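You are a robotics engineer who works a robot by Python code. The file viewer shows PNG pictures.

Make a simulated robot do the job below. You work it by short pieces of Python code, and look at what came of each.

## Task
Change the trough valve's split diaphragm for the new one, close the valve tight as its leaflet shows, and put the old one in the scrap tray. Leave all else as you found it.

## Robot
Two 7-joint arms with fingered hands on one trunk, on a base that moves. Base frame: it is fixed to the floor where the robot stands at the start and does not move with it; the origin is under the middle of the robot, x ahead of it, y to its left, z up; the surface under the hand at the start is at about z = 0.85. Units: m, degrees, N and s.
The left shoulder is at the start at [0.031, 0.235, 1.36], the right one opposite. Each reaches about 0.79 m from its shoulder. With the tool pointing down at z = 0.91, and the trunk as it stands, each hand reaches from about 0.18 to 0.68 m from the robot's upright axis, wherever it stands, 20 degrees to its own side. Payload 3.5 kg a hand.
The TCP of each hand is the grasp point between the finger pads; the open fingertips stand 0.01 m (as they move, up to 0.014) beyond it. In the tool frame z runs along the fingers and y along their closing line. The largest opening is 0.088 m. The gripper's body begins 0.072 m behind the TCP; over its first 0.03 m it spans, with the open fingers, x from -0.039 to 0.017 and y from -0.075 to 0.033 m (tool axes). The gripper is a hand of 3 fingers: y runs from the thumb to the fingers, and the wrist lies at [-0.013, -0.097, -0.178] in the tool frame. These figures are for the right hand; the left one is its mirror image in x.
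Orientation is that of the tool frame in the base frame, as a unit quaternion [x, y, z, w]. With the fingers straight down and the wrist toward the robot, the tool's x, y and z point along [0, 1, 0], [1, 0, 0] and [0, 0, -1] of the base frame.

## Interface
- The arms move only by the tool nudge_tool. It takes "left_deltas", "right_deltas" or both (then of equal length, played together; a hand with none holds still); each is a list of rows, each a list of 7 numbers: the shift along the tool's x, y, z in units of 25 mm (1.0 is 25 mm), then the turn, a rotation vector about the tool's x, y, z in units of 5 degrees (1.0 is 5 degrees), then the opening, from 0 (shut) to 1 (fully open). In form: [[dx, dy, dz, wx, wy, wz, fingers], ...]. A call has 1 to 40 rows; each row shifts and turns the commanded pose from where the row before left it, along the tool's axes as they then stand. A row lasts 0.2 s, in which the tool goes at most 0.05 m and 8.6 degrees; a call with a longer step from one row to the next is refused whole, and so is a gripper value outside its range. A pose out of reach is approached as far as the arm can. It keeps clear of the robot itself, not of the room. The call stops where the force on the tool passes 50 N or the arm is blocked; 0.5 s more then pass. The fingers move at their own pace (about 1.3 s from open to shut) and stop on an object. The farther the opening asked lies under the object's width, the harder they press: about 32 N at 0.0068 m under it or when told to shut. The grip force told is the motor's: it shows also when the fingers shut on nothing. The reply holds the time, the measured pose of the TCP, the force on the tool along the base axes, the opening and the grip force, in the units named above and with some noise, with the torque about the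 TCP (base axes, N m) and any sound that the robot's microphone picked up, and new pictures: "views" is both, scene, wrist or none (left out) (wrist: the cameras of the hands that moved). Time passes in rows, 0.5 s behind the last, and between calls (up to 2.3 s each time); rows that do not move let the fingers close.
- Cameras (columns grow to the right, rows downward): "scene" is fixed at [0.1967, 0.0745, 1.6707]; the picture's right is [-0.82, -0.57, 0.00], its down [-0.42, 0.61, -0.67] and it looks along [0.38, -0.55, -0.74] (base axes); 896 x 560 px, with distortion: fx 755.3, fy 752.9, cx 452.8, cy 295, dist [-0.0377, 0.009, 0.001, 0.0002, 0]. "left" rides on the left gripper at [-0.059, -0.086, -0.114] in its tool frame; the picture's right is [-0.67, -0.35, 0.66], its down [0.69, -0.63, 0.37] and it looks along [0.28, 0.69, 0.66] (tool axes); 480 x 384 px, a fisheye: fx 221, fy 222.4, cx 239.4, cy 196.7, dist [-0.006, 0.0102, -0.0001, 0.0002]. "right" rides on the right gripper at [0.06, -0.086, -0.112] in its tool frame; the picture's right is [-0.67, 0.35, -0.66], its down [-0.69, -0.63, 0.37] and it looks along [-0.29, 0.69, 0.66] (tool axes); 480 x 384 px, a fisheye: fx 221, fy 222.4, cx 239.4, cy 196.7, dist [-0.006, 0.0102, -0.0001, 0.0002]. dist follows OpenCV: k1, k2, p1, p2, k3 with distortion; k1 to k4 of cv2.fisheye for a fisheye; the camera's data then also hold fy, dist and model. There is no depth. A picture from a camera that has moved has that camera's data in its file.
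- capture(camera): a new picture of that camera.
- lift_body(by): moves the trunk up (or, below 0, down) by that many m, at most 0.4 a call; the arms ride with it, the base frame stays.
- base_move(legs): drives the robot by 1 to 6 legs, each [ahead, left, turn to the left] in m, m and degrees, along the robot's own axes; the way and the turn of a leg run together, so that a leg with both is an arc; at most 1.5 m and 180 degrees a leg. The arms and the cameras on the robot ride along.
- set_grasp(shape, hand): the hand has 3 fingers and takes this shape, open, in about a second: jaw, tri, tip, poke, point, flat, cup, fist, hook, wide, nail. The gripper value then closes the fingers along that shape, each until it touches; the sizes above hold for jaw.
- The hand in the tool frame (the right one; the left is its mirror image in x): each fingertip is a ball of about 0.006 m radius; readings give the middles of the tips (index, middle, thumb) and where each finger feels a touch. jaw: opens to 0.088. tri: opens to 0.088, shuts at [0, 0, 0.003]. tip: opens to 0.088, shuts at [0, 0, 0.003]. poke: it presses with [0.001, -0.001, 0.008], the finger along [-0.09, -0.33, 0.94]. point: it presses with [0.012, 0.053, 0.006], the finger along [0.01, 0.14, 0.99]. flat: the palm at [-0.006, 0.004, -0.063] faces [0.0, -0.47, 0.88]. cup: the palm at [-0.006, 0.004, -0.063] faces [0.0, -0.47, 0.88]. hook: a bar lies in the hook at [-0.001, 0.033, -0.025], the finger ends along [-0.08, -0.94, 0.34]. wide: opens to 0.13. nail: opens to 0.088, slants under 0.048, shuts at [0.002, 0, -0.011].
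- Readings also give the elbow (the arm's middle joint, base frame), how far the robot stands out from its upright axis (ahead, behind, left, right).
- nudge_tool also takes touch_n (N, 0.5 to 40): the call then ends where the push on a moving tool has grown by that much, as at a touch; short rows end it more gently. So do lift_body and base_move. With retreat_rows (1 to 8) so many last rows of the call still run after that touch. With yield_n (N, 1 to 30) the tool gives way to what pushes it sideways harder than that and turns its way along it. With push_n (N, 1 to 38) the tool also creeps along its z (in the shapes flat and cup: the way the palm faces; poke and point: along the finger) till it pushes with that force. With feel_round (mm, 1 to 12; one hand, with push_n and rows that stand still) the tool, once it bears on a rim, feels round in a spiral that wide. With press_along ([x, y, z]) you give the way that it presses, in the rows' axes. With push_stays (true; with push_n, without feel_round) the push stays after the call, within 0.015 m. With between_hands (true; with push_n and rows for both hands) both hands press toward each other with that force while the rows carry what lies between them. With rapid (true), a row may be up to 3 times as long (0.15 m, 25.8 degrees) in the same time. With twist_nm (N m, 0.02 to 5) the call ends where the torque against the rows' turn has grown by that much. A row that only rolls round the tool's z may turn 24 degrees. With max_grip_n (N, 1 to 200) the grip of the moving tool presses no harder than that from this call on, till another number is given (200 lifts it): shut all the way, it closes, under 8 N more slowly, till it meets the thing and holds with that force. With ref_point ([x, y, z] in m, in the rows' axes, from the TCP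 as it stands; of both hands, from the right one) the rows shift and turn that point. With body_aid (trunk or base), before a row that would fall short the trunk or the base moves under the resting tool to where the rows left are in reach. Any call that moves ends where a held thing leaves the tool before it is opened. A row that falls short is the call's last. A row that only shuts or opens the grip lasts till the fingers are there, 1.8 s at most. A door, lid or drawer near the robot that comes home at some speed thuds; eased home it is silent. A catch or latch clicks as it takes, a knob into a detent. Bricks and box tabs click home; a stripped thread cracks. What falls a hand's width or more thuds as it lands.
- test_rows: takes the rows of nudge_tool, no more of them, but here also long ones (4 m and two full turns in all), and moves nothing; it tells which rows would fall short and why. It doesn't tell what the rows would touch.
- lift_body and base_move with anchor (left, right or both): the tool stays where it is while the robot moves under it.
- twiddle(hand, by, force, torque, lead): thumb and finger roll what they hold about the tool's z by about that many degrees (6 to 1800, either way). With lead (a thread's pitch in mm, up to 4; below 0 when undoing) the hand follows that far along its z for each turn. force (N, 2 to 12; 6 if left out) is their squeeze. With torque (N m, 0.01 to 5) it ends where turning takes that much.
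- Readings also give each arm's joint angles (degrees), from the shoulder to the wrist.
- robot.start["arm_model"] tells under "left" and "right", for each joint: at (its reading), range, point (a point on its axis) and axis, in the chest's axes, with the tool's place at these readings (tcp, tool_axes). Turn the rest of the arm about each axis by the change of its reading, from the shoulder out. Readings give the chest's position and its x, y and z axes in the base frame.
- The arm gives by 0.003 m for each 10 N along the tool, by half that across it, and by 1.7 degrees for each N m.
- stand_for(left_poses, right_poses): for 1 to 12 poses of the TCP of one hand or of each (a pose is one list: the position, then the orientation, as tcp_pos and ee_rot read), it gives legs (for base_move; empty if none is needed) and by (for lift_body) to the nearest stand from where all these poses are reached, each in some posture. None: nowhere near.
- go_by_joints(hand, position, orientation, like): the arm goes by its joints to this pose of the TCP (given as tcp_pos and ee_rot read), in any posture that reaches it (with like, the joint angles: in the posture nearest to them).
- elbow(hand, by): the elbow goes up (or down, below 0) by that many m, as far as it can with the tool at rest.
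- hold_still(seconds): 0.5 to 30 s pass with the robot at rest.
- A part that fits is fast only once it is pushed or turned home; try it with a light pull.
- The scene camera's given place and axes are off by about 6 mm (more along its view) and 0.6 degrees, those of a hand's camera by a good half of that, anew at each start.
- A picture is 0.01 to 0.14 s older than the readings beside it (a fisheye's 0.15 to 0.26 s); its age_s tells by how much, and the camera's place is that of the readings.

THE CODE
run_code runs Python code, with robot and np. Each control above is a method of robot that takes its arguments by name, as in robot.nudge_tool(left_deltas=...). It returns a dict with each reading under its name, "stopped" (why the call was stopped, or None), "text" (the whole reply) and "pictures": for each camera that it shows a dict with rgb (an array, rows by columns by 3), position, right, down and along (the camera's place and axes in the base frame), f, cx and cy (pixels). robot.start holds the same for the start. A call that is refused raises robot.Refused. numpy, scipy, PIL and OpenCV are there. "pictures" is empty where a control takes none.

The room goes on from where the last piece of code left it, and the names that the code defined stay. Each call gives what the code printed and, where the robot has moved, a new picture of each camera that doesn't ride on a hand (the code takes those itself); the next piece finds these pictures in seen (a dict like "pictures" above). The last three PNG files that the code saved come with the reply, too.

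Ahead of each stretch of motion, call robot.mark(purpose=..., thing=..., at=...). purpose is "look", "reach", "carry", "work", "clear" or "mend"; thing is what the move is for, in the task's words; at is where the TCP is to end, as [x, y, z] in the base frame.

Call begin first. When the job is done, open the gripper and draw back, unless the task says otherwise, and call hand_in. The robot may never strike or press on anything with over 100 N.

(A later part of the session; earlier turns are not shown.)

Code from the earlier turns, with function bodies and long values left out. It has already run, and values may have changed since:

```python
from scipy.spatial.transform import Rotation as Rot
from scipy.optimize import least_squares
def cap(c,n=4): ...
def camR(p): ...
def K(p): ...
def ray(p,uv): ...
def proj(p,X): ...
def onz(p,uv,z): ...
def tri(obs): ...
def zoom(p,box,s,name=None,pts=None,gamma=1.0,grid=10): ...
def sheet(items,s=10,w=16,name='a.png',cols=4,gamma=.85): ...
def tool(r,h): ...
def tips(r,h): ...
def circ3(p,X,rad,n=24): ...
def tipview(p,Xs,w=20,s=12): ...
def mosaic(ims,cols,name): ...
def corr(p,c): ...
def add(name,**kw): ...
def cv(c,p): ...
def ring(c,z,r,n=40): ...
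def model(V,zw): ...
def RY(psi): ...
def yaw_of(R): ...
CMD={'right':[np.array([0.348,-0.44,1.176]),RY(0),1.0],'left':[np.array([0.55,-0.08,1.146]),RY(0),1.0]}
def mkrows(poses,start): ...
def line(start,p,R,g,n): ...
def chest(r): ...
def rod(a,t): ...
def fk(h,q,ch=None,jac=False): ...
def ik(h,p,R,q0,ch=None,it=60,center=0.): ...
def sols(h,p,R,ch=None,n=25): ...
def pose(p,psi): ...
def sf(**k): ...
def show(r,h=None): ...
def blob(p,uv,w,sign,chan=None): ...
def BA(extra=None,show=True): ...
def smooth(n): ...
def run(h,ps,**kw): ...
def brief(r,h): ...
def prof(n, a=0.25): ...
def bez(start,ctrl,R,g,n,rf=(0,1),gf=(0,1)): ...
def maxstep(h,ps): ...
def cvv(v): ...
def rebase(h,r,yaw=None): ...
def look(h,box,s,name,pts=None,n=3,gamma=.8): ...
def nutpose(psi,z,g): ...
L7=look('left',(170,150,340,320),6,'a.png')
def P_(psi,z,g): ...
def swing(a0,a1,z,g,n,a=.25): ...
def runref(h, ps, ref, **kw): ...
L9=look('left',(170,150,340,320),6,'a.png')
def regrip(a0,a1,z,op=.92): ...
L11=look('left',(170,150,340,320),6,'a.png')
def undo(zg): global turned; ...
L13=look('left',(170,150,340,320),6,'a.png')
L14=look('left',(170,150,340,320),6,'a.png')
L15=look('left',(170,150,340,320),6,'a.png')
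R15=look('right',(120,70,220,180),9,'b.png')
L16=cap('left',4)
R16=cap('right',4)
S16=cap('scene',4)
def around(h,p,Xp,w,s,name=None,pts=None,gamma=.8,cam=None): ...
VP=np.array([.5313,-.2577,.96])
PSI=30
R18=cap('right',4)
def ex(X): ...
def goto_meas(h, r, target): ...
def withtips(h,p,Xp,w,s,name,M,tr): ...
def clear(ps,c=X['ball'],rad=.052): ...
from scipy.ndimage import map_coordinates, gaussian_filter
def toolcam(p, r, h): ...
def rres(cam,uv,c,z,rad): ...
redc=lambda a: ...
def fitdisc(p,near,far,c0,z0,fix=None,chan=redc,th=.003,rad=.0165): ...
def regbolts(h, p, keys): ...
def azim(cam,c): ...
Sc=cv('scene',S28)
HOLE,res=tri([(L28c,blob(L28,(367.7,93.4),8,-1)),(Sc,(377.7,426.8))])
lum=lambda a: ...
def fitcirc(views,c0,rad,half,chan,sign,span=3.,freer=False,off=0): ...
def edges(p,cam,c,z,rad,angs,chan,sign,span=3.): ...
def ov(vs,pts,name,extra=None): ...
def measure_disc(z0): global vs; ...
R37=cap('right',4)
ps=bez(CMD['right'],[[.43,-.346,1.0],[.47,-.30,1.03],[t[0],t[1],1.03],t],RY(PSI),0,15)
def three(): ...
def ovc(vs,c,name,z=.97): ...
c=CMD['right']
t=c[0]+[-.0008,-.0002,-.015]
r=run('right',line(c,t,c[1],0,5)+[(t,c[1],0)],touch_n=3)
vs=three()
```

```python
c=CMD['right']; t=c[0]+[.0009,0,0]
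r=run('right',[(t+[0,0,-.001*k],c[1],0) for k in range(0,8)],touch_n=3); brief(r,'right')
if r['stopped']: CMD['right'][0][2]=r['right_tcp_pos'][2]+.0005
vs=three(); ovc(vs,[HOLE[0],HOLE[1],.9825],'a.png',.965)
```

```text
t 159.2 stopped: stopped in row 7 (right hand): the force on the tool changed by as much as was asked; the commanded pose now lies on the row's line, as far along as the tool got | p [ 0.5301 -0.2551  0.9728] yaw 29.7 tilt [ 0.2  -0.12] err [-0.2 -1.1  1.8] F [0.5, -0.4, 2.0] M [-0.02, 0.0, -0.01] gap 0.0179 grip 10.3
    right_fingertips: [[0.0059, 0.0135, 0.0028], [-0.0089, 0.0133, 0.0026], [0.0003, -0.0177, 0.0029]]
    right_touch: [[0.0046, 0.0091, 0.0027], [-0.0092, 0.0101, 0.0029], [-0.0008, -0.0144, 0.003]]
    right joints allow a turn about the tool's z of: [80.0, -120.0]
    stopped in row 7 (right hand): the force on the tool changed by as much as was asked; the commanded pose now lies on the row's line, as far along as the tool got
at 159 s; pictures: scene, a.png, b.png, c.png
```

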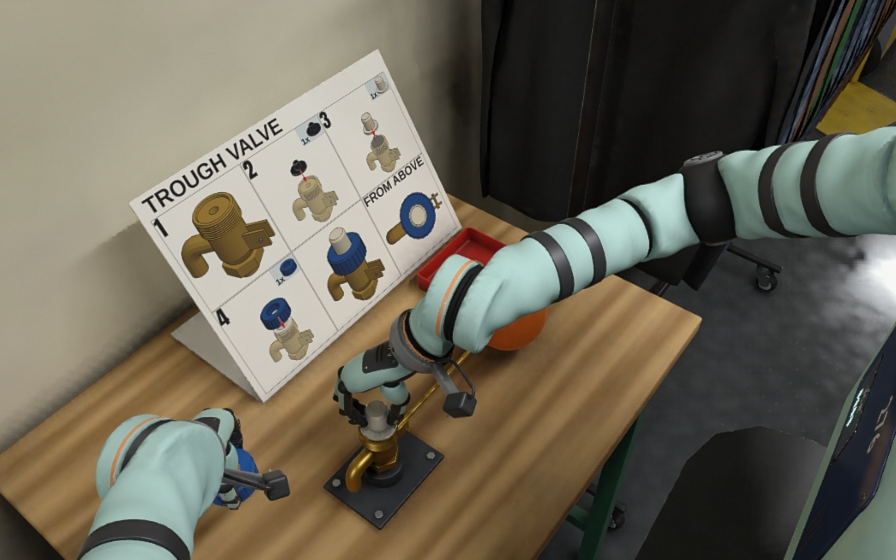

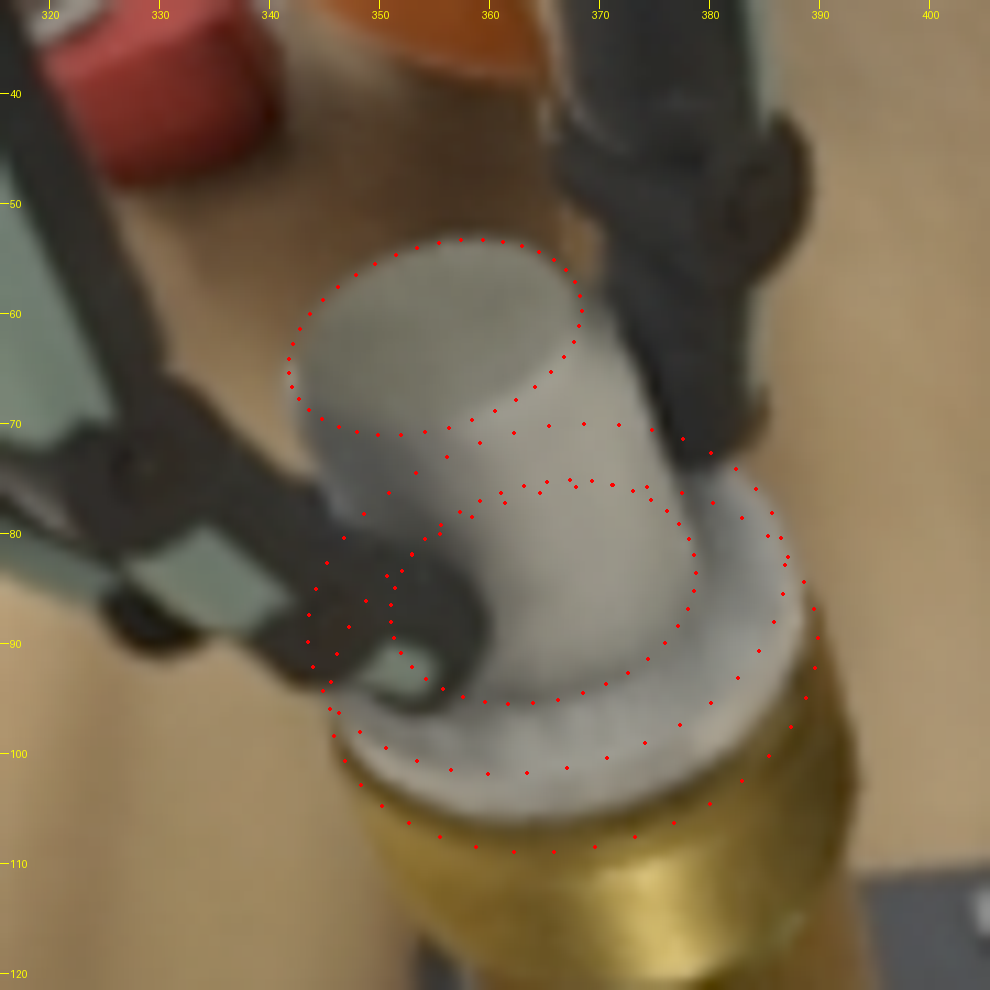

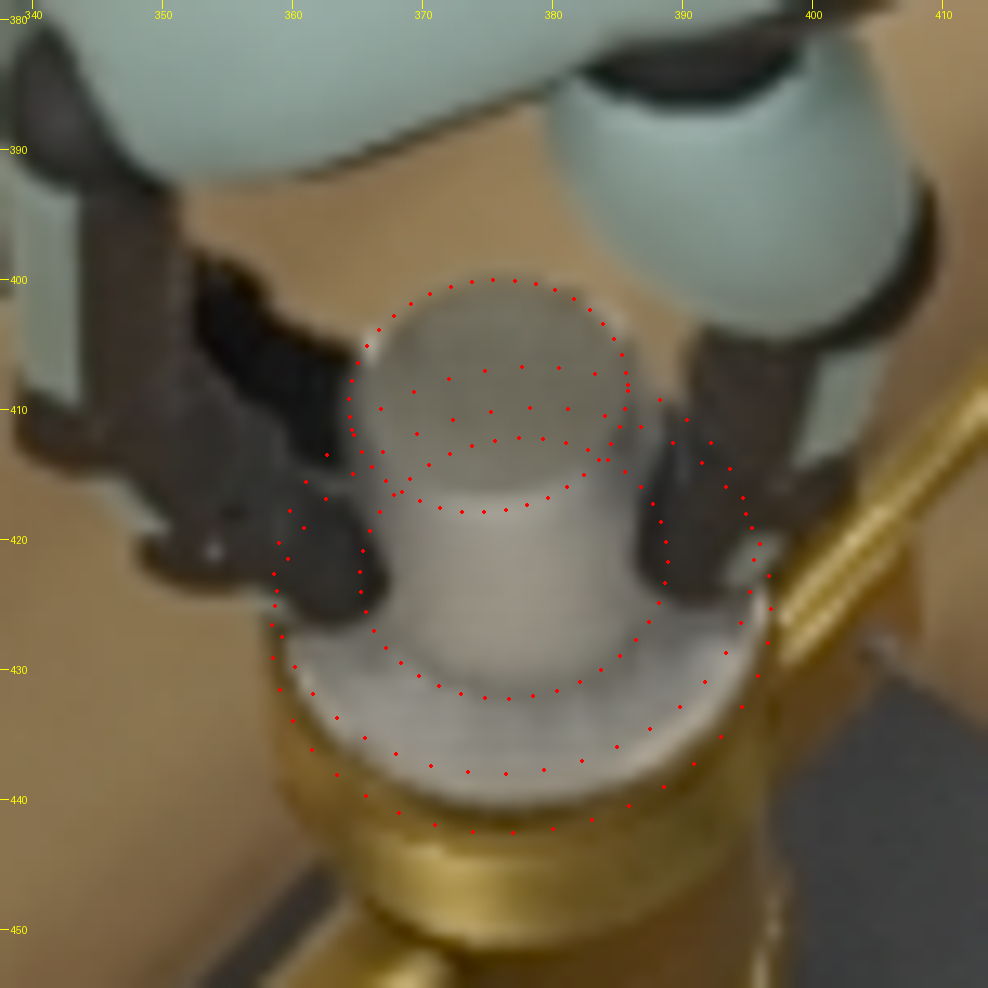

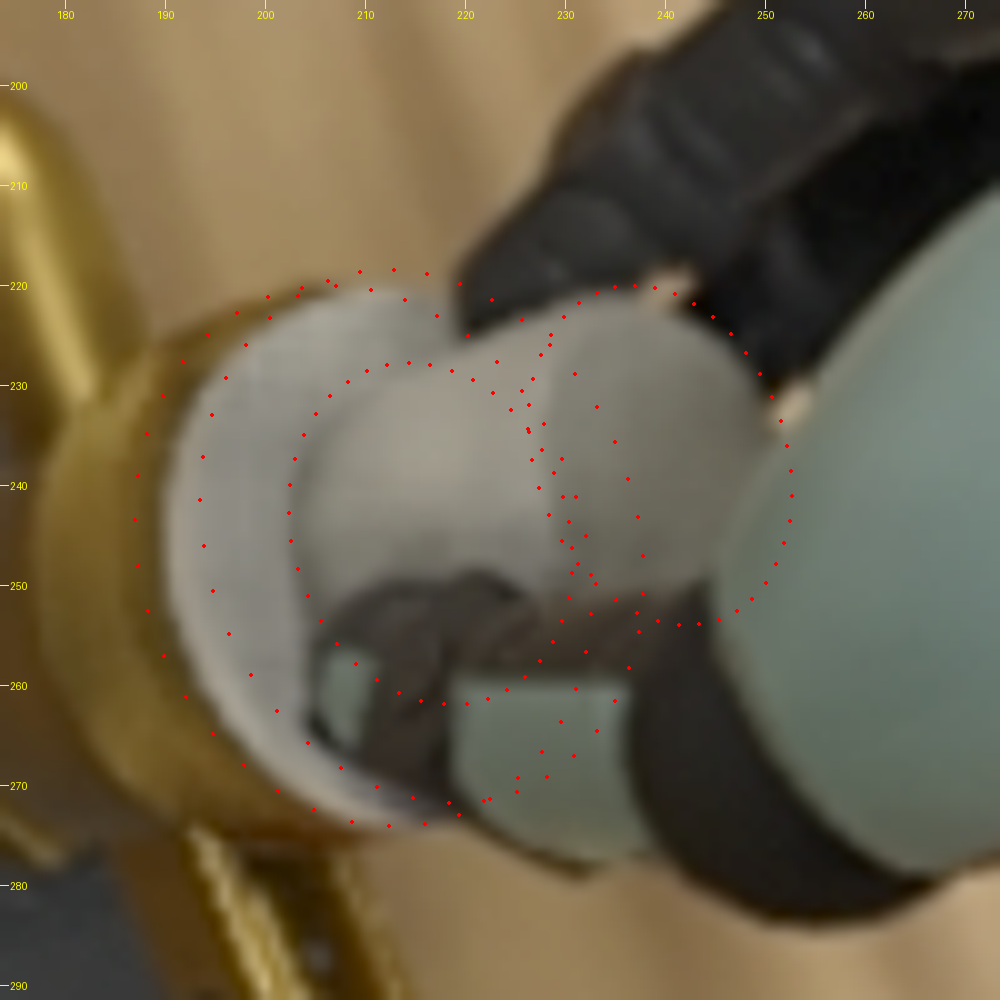

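```python
c=CMD['right']; p0=c[0].copy(); WAIT=np.array([.478,-.445,1.075])
robot.mark(purpose='clear',thing='white valve cover',at=list(map(float,WAIT)))
ps=[(p0,c[1],.55),(p0+[0,0,.006],c[1],.6),(p0+[0,0,.02],c[1],.7)]
ps+=bez(ps[-1],[p0+[0,-.005,.10],WAIT],RY(40),1.,10); print(maxstep('right',ps))
r=run('right',ps); brief(r,'right')
vs=three(); L38,S38,R38=[v[0] for v in vs]
mosaic([around('left',p,VP+[0,0,.005],42,8,gamma=.8) for p in (L16,L38)]+[around('scene',p,VP+[0,0,.005],33,10,gamma=.8) for p in (S16,S38)],2,'c.png')
mosaic([around('right',p,VP+[0,0,.005],28,12,gamma=.8) for p in (R16,R38)],2,'b.png')
brief(r,'left')
mosaic([zoom(p,(200,190,300,290),7,gamma=.7) for p in (L15,L16,L38)],3,'a.png')
```

```text
(np.float64(28.821037734145392), np.float64(1.237623762376244))
t 164.0 stopped: None | p [ 0.4781 -0.447   1.0745] yaw 39.4 tilt [-0.2  -0.16] err [ 0.1 -2.  -0.5] F [-0.3, 0.6, 0.0] M [-0.02, 0.0, 0.02] gap 0.083 grip 0.0
    right_fingertips: [[0.0043, 0.0487, 0.0018], [-0.0088, 0.0503, 0.0025], [0.0001, -0.05, 0.0016]]
    right joints allow a turn about the tool's z of: [80.0, -270.0]
t 164.0 stopped: None | p [ 0.6068 -0.1198  0.9805] yaw -45.0 tilt [-0.17 -0.19] err [1.8 0.2 0.5] F [-0.6, -0.7, 0.3] M [0.01, -0.02, 0.0] gap 0.0368 grip 32.1
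    left_fingertips: [[-0.0064, 0.026, 0.0031], [0.0107, 0.0267, 0.0035], [-0.0003, -0.0322, 0.0039]]
    left_touch: [[-0.0051, 0.0234, 0.0027], [0.01, 0.0235, 0.0031], [0.0005, -0.0293, 0.0035]]
    right joints allow a turn about the tool's z of: [80.0, -270.0]
at 164 s; pictures: scene, c.png, b.png
```

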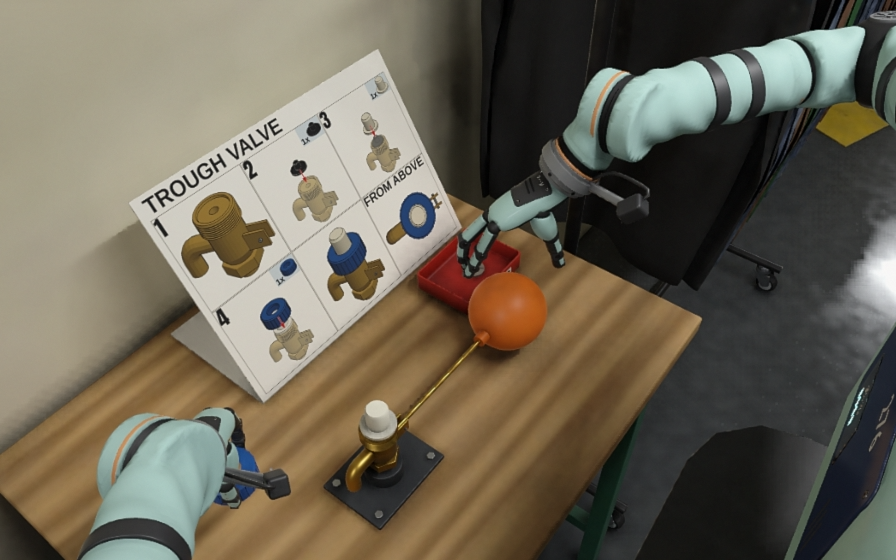

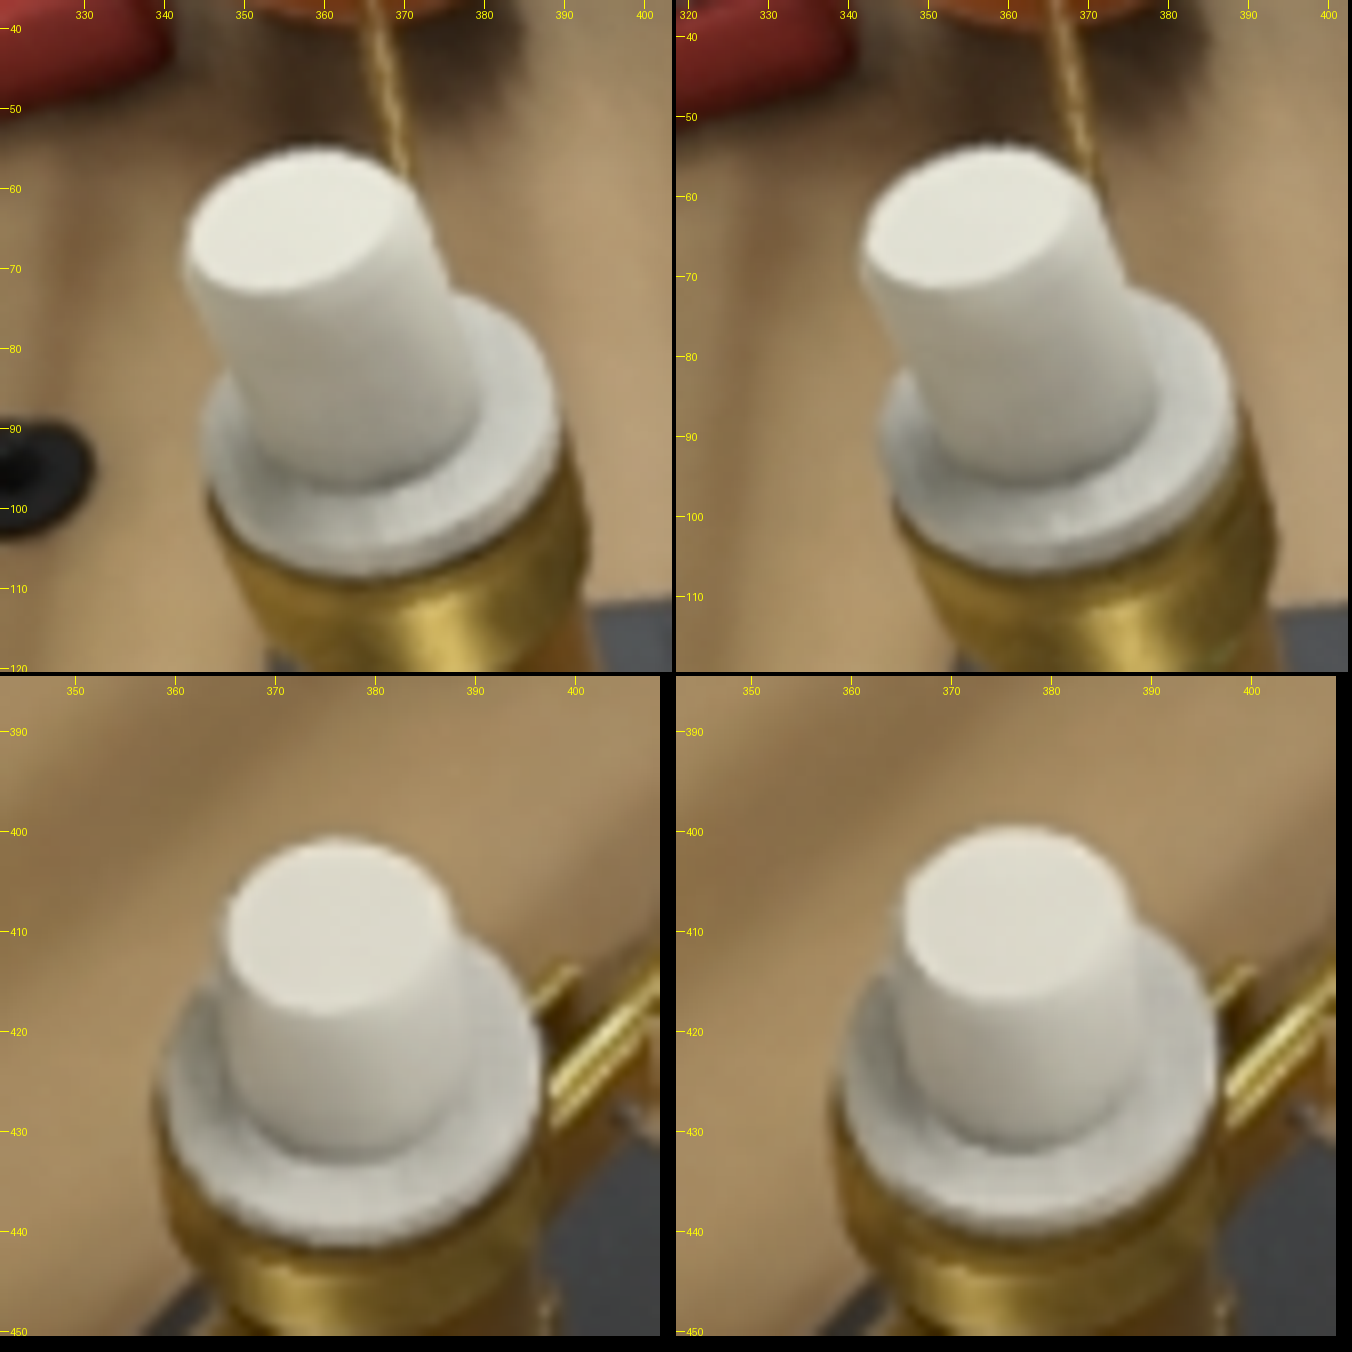

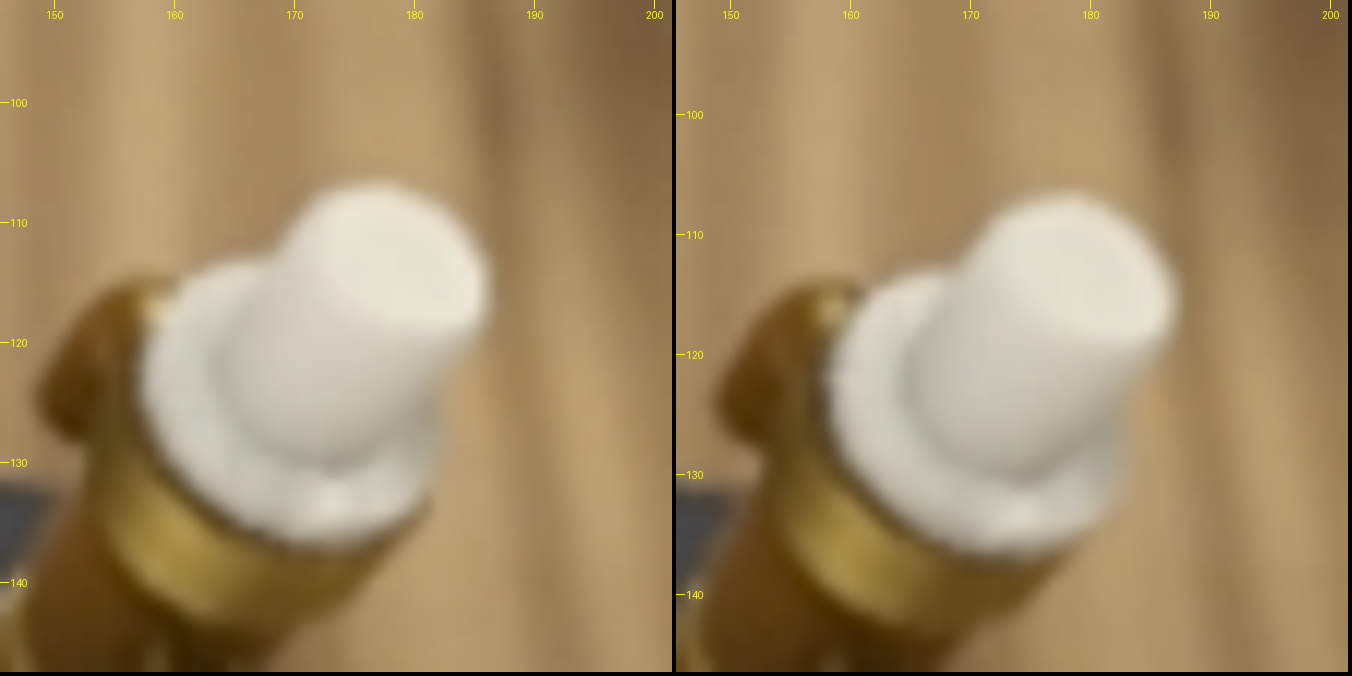

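```python
COV=tri([(vs[0][1],(355.5,62.6)),(Sc,(376.4,408.2)),(vs[2][1],(179.4,113.1))]); print(COV); COV=COV[0]
TL=toolcam(L38,r,'left'); print(TL['position'],TL['along'])
def nutm(c,zt): return np.vstack([ring(c,zt,.0138,30),ring(c,zt+.002,.0277,50),ring(c,zt+.022,.0277,50)])
mosaic([zoom(p,(205,190,300,285),7,gamma=.7,pts=proj(TL,nutm(c,-.009))) for p,c in ((L15,(.002,-.0013)),(L16,(.002,-.002)),(L38,(.0024,-.0027)))],3,'a.png')
zoom(L38,(205,190,300,285),11,'b.png',gamma=.7)
```

```text
(array([ 0.5304, -0.2617,  0.9777]), [[2.0, 1.4], [2.0, 1.1], [2.9, -0.3]])
[-0.0583 -0.0827 -0.1104] [0.2871 0.6926 0.6617]
at 164 s; pictures: b.png
```

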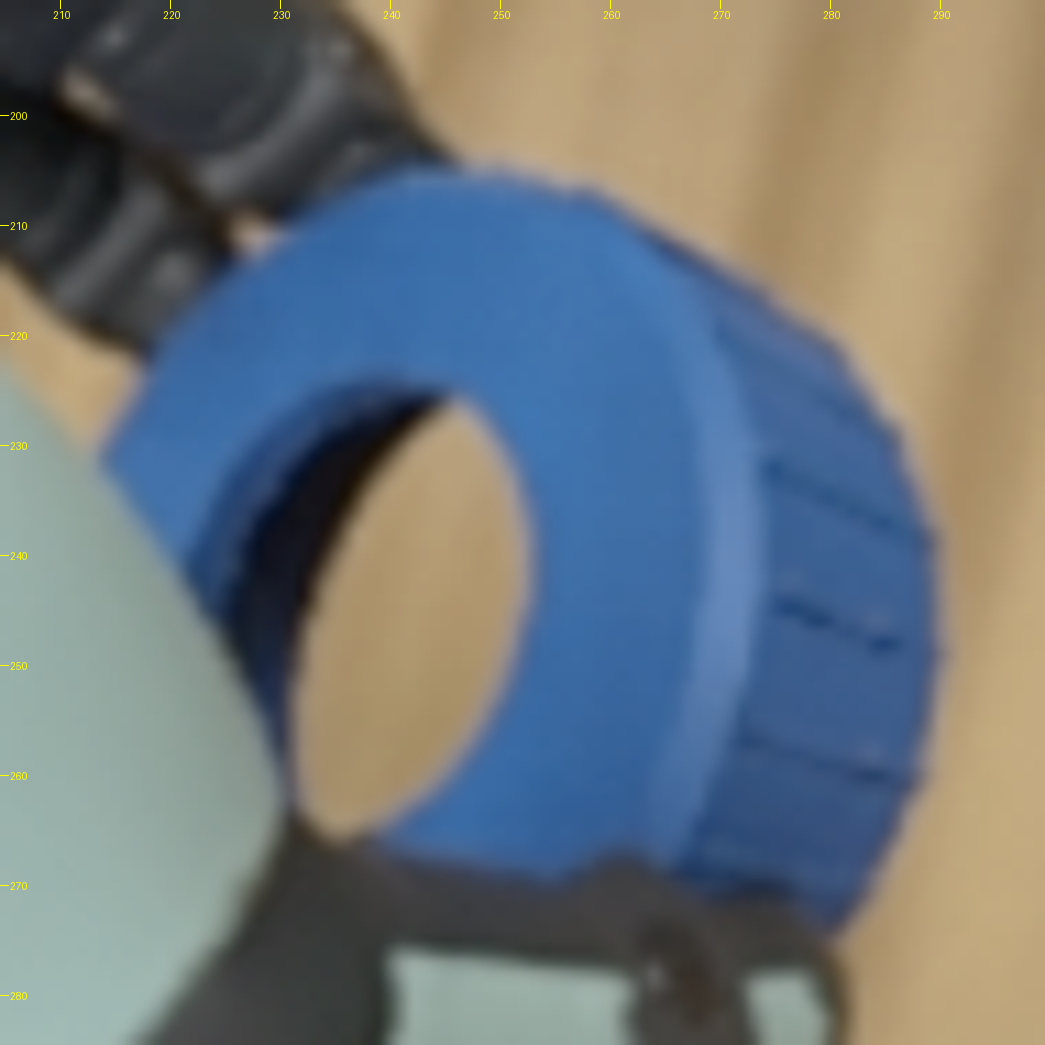

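```python
print(tri([(vs[0][1],(355.5,62.6)),(Sc,(376.4,408.2)),(cv('right',R38),(179.4,113.1))]))
print(tri([(regbolts('left',L16,'ABC'),(356.3,64.2)),(Sc,(376.2,409.6)),(cv('right',R16),(178.6,112.7))]))
blue=lambda a:a[...,0]-a[...,2]
def bedges(p,cam,c,rad,angs,sign=1,span=3.5,n3=np.array([0,0,1.])):
    g=gaussian_filter(sign*blue(p['rgb'].astype(float)),.5); out=[]
    for a in np.radians(angs):
        e=np.array([np.cos(a),np.sin(a),0]); X0=np.array(c)+rad*e
        t=proj(cam,X0+np.array([-e[1],e[0],0])*1e-4)-proj(cam,X0); n=np.array([t[1],-t[0]]); n/=np.linalg.norm(n)
        if n@(proj(cam,X0+e*1e-3)-proj(cam,X0))<0: n=-n
        s=np.arange(-span,span+.01,.05); uv=proj(cam,X0)+s[:,None]*n
        v=map_coordinates(g,[uv[:,1],uv[:,0]],order=3); d=np.gradient(v); k=np.argmax(d)
        if 0<k<len(s)-1: out.append(uv[k])
    return np.array(out)
ims=[]
for p,c in ((L14,(.002,-.0013)),(L15,(.002,-.0013)),(L16,(.002,-.002)),(L38,(.0024,-.0027))):
    ims.append(zoom(p,(205,190,300,285),7,gamma=.7,pts=proj(TL,nutm(c,-.009))))
mosaic(ims,2,'a.png')
```

```text
(array([ 0.5306, -0.2589,  0.9818]), [[0.4, -0.5], [-0.0, 0.7], [0.6, 0.2]])
(array([ 0.5298, -0.2572,  0.9826]), [[0.3, -0.5], [-0.3, 0.4], [0.2, 0.2]])
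at 164 s; pictures: a.png
```

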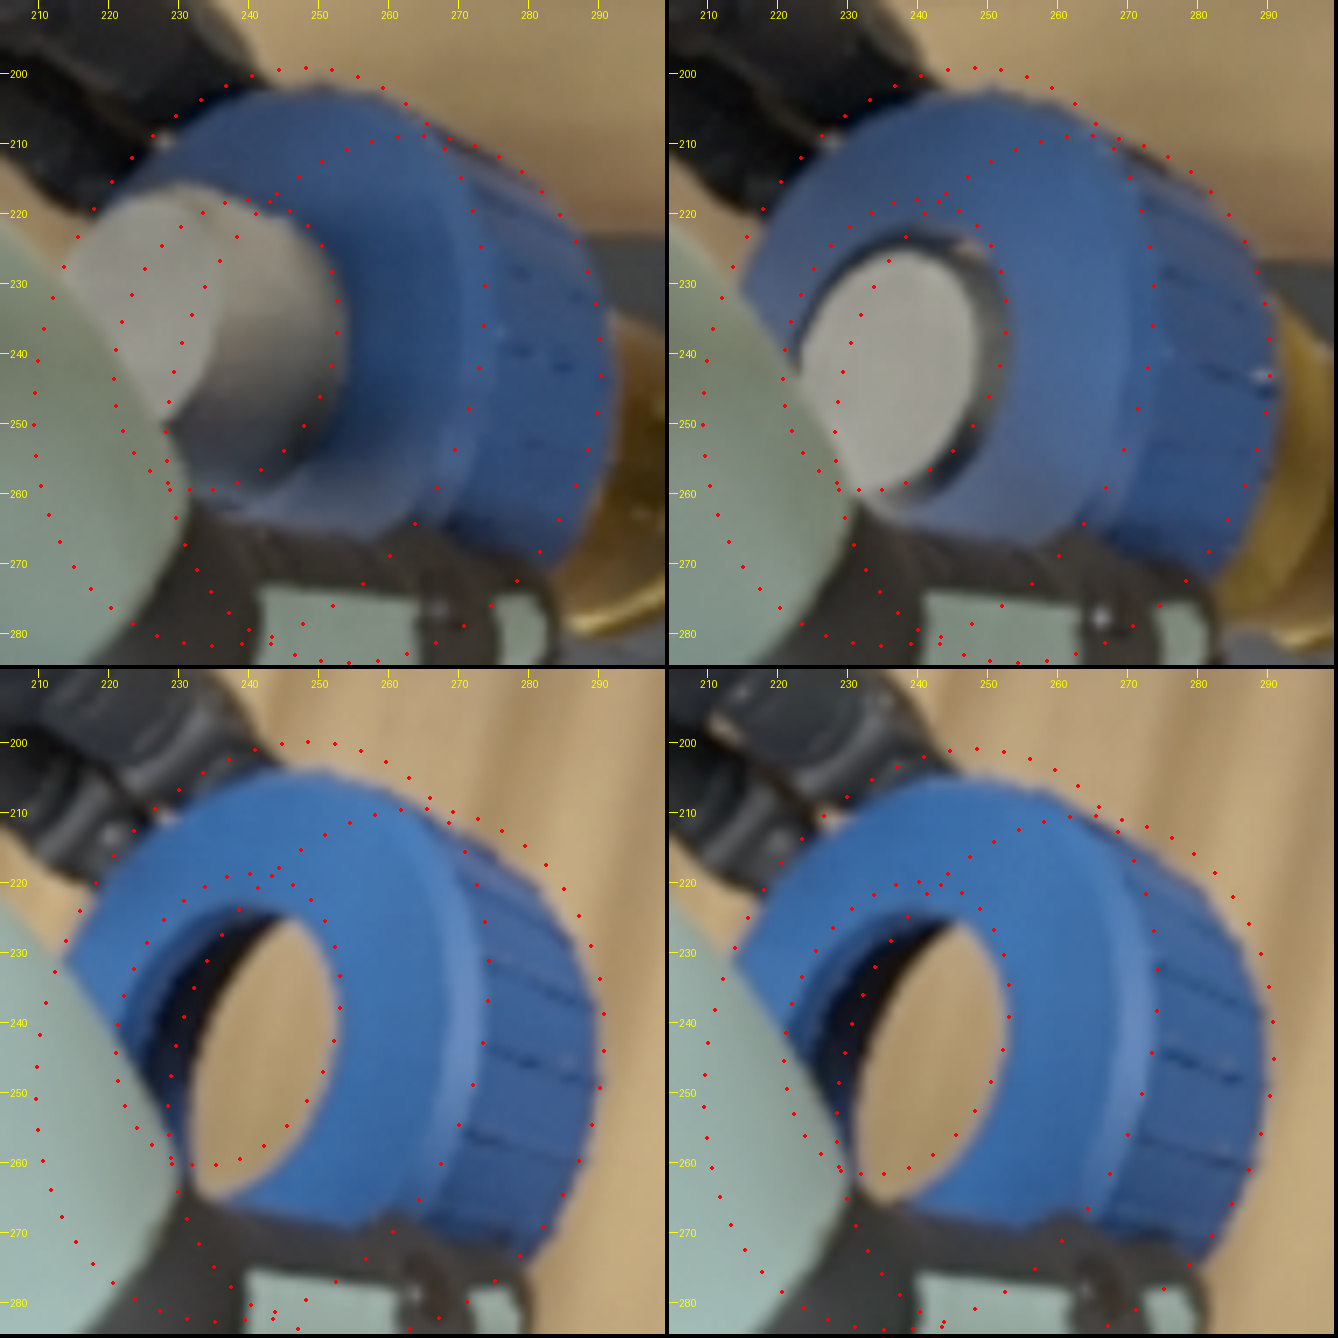

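```python
from scipy.spatial import ConvexHull
def radial_edges(p,c,angs,r0,r1,sign):
    g=gaussian_filter(blue(p['rgb'].astype(float)),.5); out=[]
    for a in np.radians(angs):
        s=np.arange(r0,r1,.05); uv=np.array(c)+s[:,None]*[np.cos(a),np.sin(a)]
        v=map_coordinates(g,[uv[:,1],uv[:,0]],order=3); out.append(uv[np.argmax(sign*np.gradient(v))])
    return np.array(out)
def hull_dist(Pp,uv):
    E=ConvexHull(Pp).equations; return (uv@E[:,:2].T+E[:,2]).max(1)
def nutrings(x,dims):
    Rr,H,rh=dims; Q=Rot.from_rotvec([x[3],x[4],0]); o=(0,0)
    f=lambda z,r:Q.apply(ring(o,z-.011,r,120))+x[:3]+[0,0,.011]
    return f(0,Rr-.002),f(.002,Rr),f(H,Rr),f(0,rh)
def nres(x,dims,uo,uh):
    a,b,c,h=nutrings(x,dims); rr=hull_dist(proj(TL,np.vstack([a,b,c])),uo)
    return np.r_[rr,hull_dist(proj(TL,h),uh)] if len(uh) else rr
def getedges(p,hole):
    uo=radial_edges(p,(251,241),np.r_[np.arange(-160,38,4)],28,48,1)
    uh=radial_edges(p,(238,244),np.arange(-60,66,6),9,24,-1) if hole else np.zeros((0,2))
    return uo,uh
data={n:getedges(p,h) for n,p,h in (('L9',L9,0),('L11',L11,0),('L13',L13,0),('L7',L7,0),('L14',L14,0),('L15',L15,1),('L16',L16,1),('L38',L38,1))}
eng=['L7','L9','L11','L13']
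def f(v):
    dims=(.0275,v[0],.0138); return np.concatenate([nres(np.r_[v[1+3*i:4+3*i],0,0],dims,*data[n]) for i,n in enumerate(eng)])
s=least_squares(f,np.r_[.022,[.002,-.001,-.009]*4],x_scale=1e-3,loss='soft_l1',f_scale=.4); print(s.x*1000,np.median(np.abs(s.fun)))
DIM=(.0275,s.x[0],.0138); ims=[]
for n,p in (('L13',L13),('L14',L14),('L15',L15),('L16',L16),('L38',L38)):
    uo,uh=data[n]
    s=least_squares(lambda x:np.r_[nres(x,DIM,uo,uh),(x[2]+.007)/.003],np.r_[.002,-.001,-.008,0,0],x_scale=[1e-3]*3+[.02]*2,loss='soft_l1',f_scale=.4)
    print(n,s.x[:3]*1000,np.degrees(s.x[3:]),np.median(np.abs(s.fun)))
    if n!='L16': ims.append(zoom(p,(205,190,300,285),7,gamma=.7,pts=np.vstack([uo,uh,proj(TL,np.vstack(nutrings(s.x,DIM)[1:]))[::3]])))
mosaic(ims,2,'a.png')
```

```text
[ 18.8593  -0.5074  -8.3722 -12.8009  -0.4571  -6.1301 -12.5609  -1.5384  -7.5502 -12.0295  -1.8242  -7.998  -13.1874] 0.30281099266743183
L13 [-0.366  -3.6766 -7.1377] [-9.7523  4.2638] 0.2768592936089682
L14 [ 1.3068 -3.7043 -7.5324] [-10.0503   3.0931] 0.17358490623085743
L15 [ -0.2373  -9.3273 -15.2311] [2.9676 0.198 ] 0.2285980070327689
L16 [  1.4694  -8.7237 -14.1327] [2.302  0.1912] 0.16026213811625212
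L38 [  1.8023  -9.3445 -14.3715] [2.3309 0.7638] 0.16852120163277107
at 164 s; pictures: a.png
```

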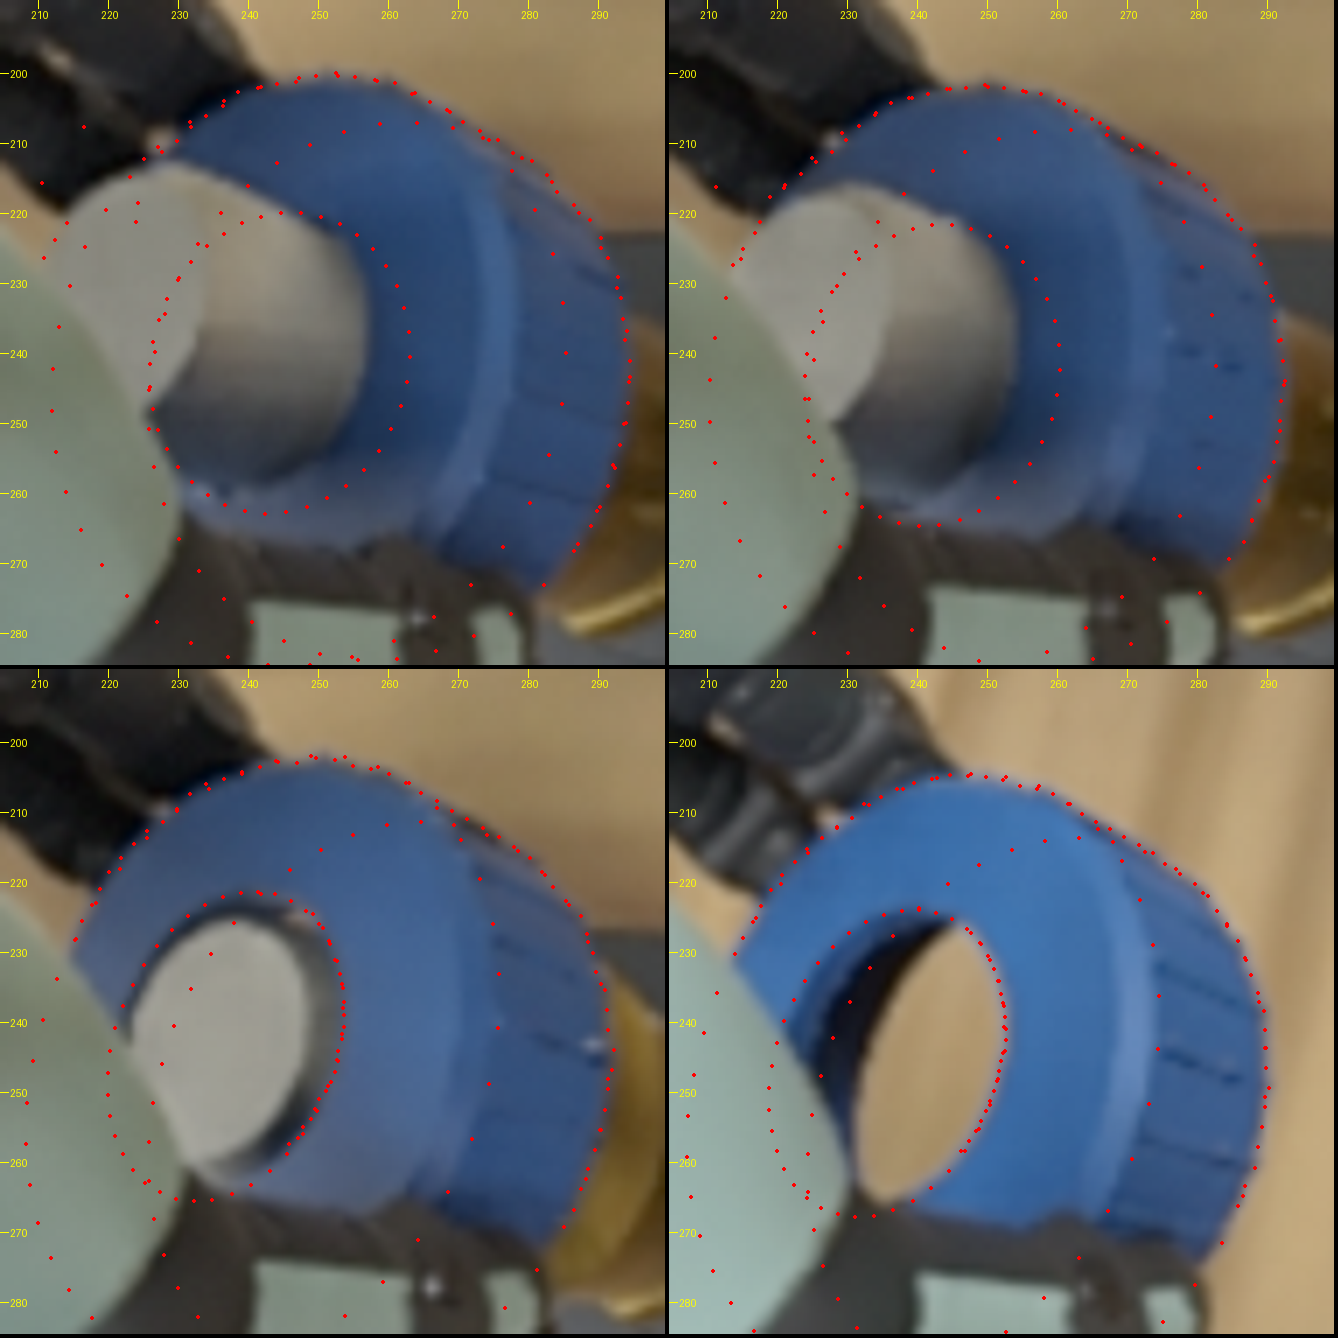

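```python
t=np.array([.5333,-.2594,.986])
robot.mark(purpose='carry',thing='blue ring nut, back onto the valve',at=[.5333,-.2594,.957])
ps=bez(CMD['left'],[[.59,-.15,1.04],[t[0],t[1]+.003,1.06],t+[0,0,.024]],RY(40),0,15,rf=(0,.97))
ps+=[(t+[0,0,d],RY(40),0) for d in (.017,.009,.003,0,0)]
print(maxstep('left',ps)); print(np.array([q[0] for q in ps]))
print(robot.test_rows(left_deltas=mkrows(ps,CMD['left']))['text'])
r=run('left',ps); brief(r,'left'); print(r['left_joint angles'])
L39=cap('left',4); R39=cap('right',4); S39=cap('scene',3)
mosaic([zoom(p,(205,195,340,300),7,gamma=.7) for p in (L15,L39)],2,'a.png')
mosaic([zoom(p,(140,85,215,160),9,gamma=.7) for p in (R15,R39)],2,'b.png')
```

```text
(np.float64(15.700965268164463), np.float64(7.230104453744357))
[[ 0.6041 -0.1218  0.9834]
 [ 0.602  -0.126   0.9901]
 [ 0.5982 -0.1333  0.9993]
 [ 0.5927 -0.1439  1.0095]
 [ 0.5866 -0.1556  1.0181]
 [ 0.5802 -0.168   1.0252]
 [ 0.5734 -0.181   1.0308]
 [ 0.5664 -0.1944  1.035 ]
 [ 0.5592 -0.2081  1.0376]
 [ 0.552  -0.222   1.0383]
 [ 0.5448 -0.2359  1.0364]
 [ 0.5383 -0.2487  1.0304]
 [ 0.5345 -0.2563  1.0216]
 [ 0.5334 -0.2589  1.0139]
 [ 0.5333 -0.2594  1.01  ]
 [ 0.5333 -0.2594  1.003 ]
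 [ 0.5333 -0.2594  0.995 ]
 [ 0.5333 -0.2594  0.989 ]
 [ 0.5333 -0.2594  0.986 ]
 [ 0.5333 -0.2594  0.986 ]]
every row is in reach
left fingertips at the last pose, as now bent (base frame): [[0.559, -0.247, 0.984], [0.549, -0.234, 0.984], [0.511, -0.28, 0.984]]
t 168.8 stopped: None | p [ 0.5353 -0.2611  0.9869] yaw 39.9 tilt [-0.04 -0.36] err [ 2.  -1.7  0.9] F [0.0, 0.3, -0.4] M [-0.03, -0.01, 0.0] gap 0.0371 grip 31.4
    left_fingertips: [[-0.006, 0.0254, 0.0028], [0.0079, 0.027, 0.003], [-0.0013, -0.0323, 0.003]]
    left_touch: [[-0.0047, 0.0231, 0.0034], [0.008, 0.0243, 0.0036], [-0.0005, -0.0289, 0.0029]]
    left joints allow a turn about the tool's z of: [100.0, -20.0]
[58.3, 5.3, -68.0, 73.8, 67.9, -129.5, 158.0]
at 169 s; pictures: scene, a.png, b.png
```

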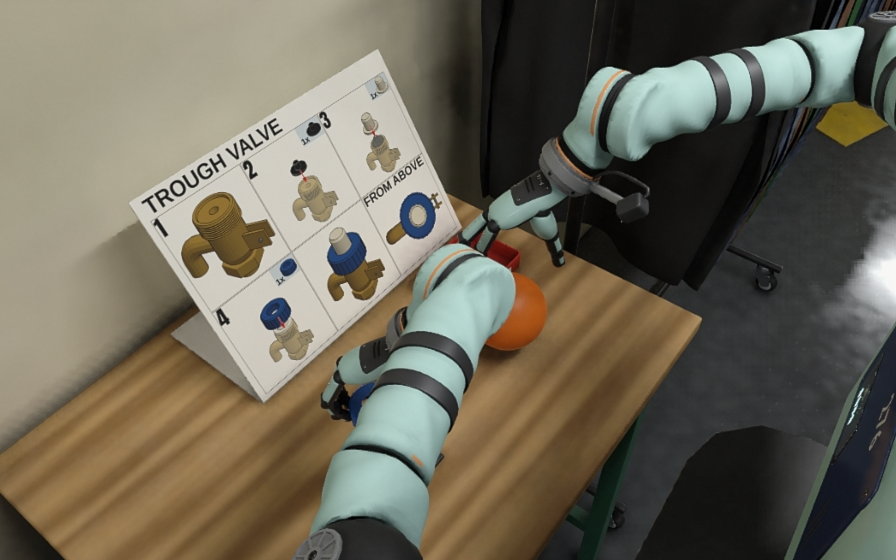

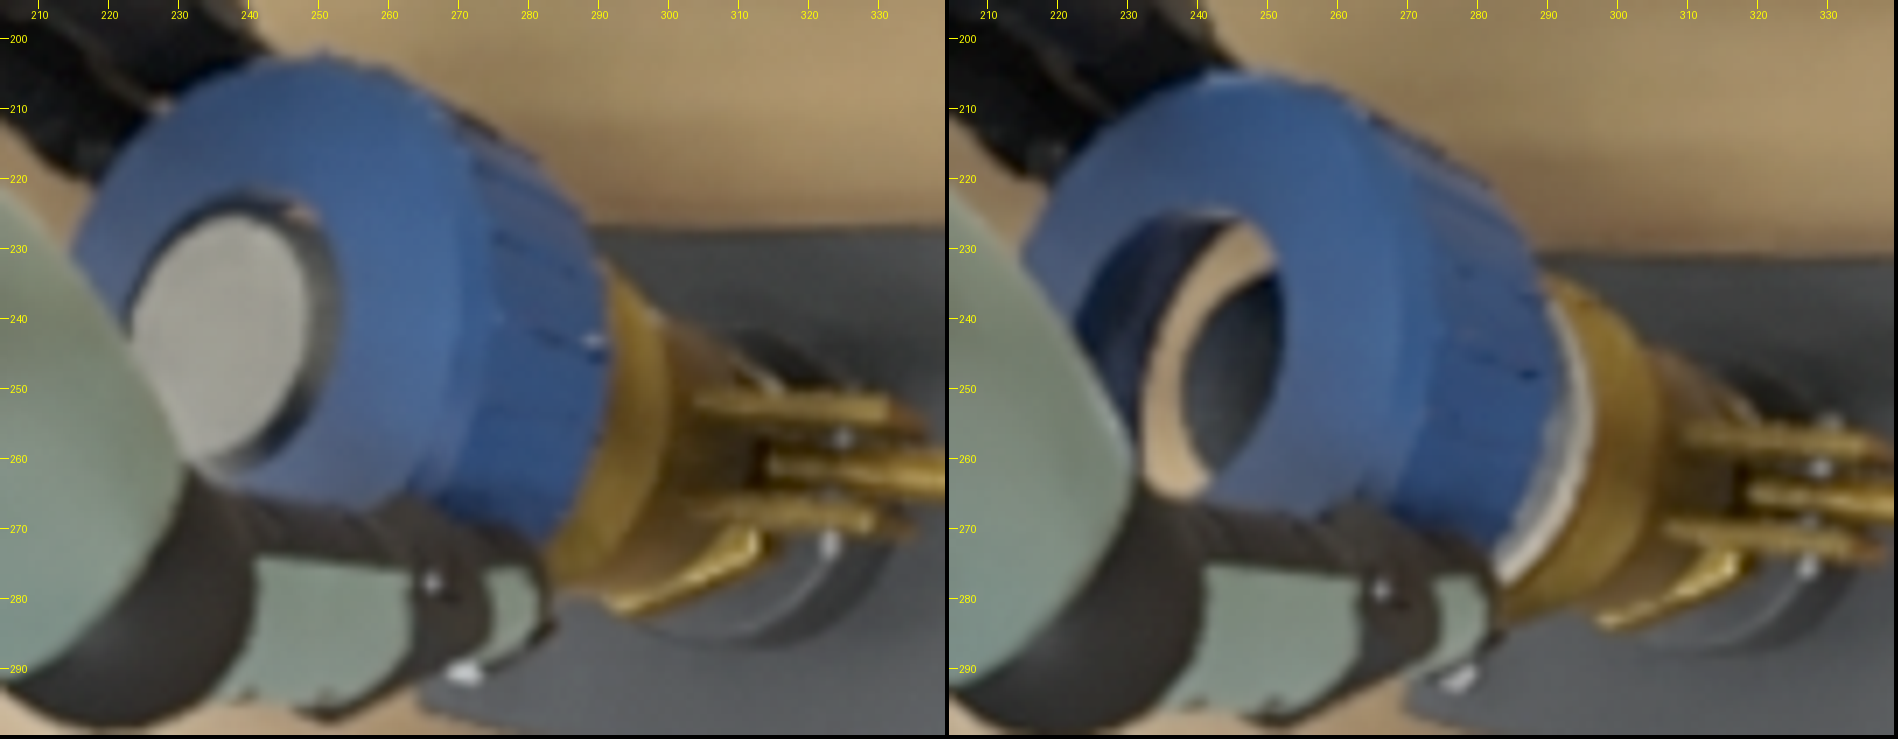

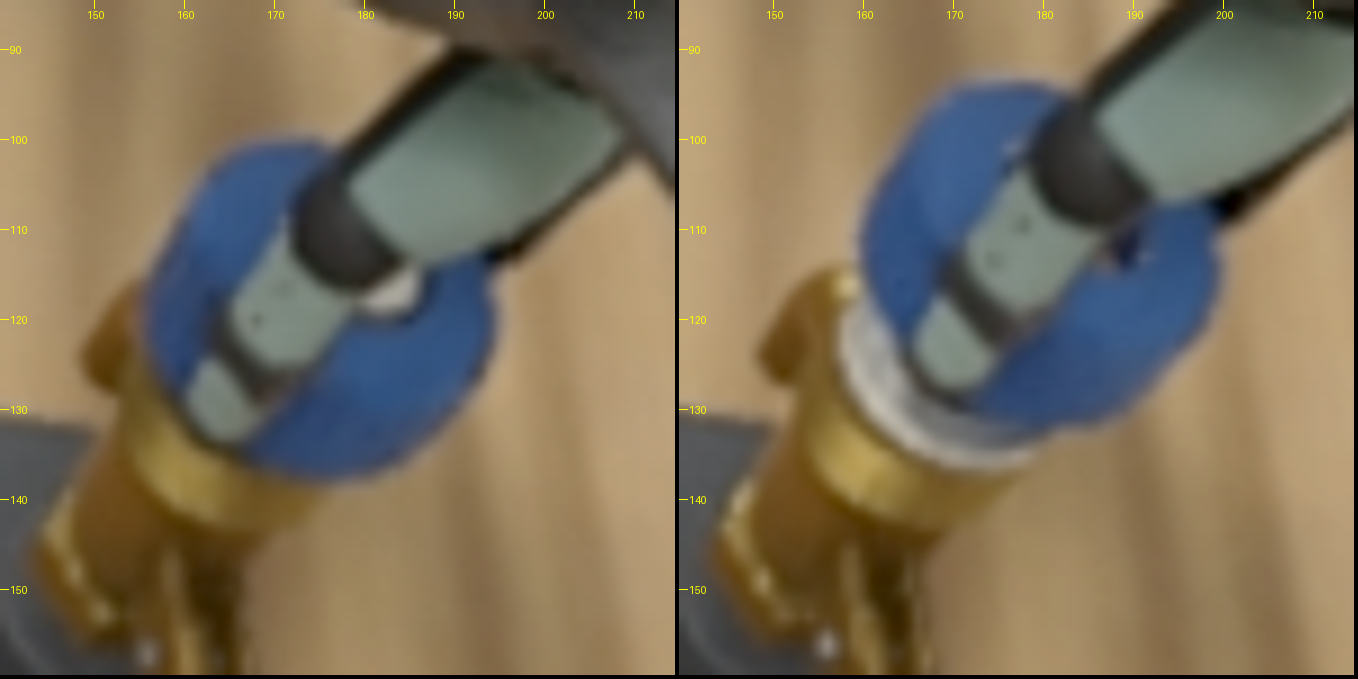

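```python
b15=blob(L15,(323,272),3.5,1); b14=blob(L14,(318.6,269.4),3.5,1); b39=blob(L39,(327,275.7),3.5,1); print(b14,b15,b39)
PIN,res=tri([(cv('left',L15),b15),(cv('left',L14),b14),(cv('right',R15),blob(R15,(155.7,157.3),2.5,1))]); print(PIN,res)
def handxy(p,b): # where the camera is, sideways, relative to its reading
    return PIN-onz(cv('left',p),b,PIN[2])
def nutxy(p,n,hole):
    uo,uh=getedges(p,hole)
    s=least_squares(lambda x:nres(np.r_[x,-.0146,np.radians(2.5),np.radians(.4)],DIM,uo,uh),[0,-.009],x_scale=1e-3,loss='soft_l1',f_scale=.4); return s.x
def nutworld(p,b,hole):
    pc=cv('left',p); campos=pc['position']+handxy(p,b)
    return campos-RY(40).apply(TL['position'])+RY(40).apply([*nutxy(p,'',hole),0])
w14,w15,w39=nutworld(L14,b14,0),nutworld(L15,b15,1),nutworld(L39,b39,1)
print(w14,w15,w39,(w39-w14)*1000)
for p,b in ((L14,b14),(L15,b15),(L39,b39)): print(handxy(p,b)*1000,nutxy(p,'',0)*1000)
# right camera: model of the nut on the axis
for p,z in ((R15,.9738),(R39,.9869)):
    pass
def nutW(c,z): return np.vstack([ring(c,z+.007-.002,.0283,60),ring(c,z+.007-.021,.0283,60),ring(c,.9487,.0213,40)])
mosaic([zoom(p,(140,85,215,160),9,gamma=.7,pts=proj(cv('right',p),nutW((.5312,-.2577),z))) for p,z in ((R15,.9738),(R39,.9869))],2,'b.png')
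```

```text
[318.566 269.598] [323.0824 271.9778] [327.5496 273.9936]
[ 0.5194 -0.292   0.9127] [[0.3, 0.6], [-0.6, -0.6], [0.0, 0.1]]
[ 0.5259 -0.2636  0.9614] [ 0.5261 -0.2644  0.974 ] [ 0.5263 -0.2642  0.9875] [ 0.431  -0.5981 26.0888]
[0.4562 0.5511 0.    ] [-0.5556 -8.6963]
[-0.5141 -0.3159  0.    ] [-0.055  -8.9328]
[-0.8601  0.3774  0.    ] [ 1.261  -9.9673]
at 169 s; pictures: b.png
```

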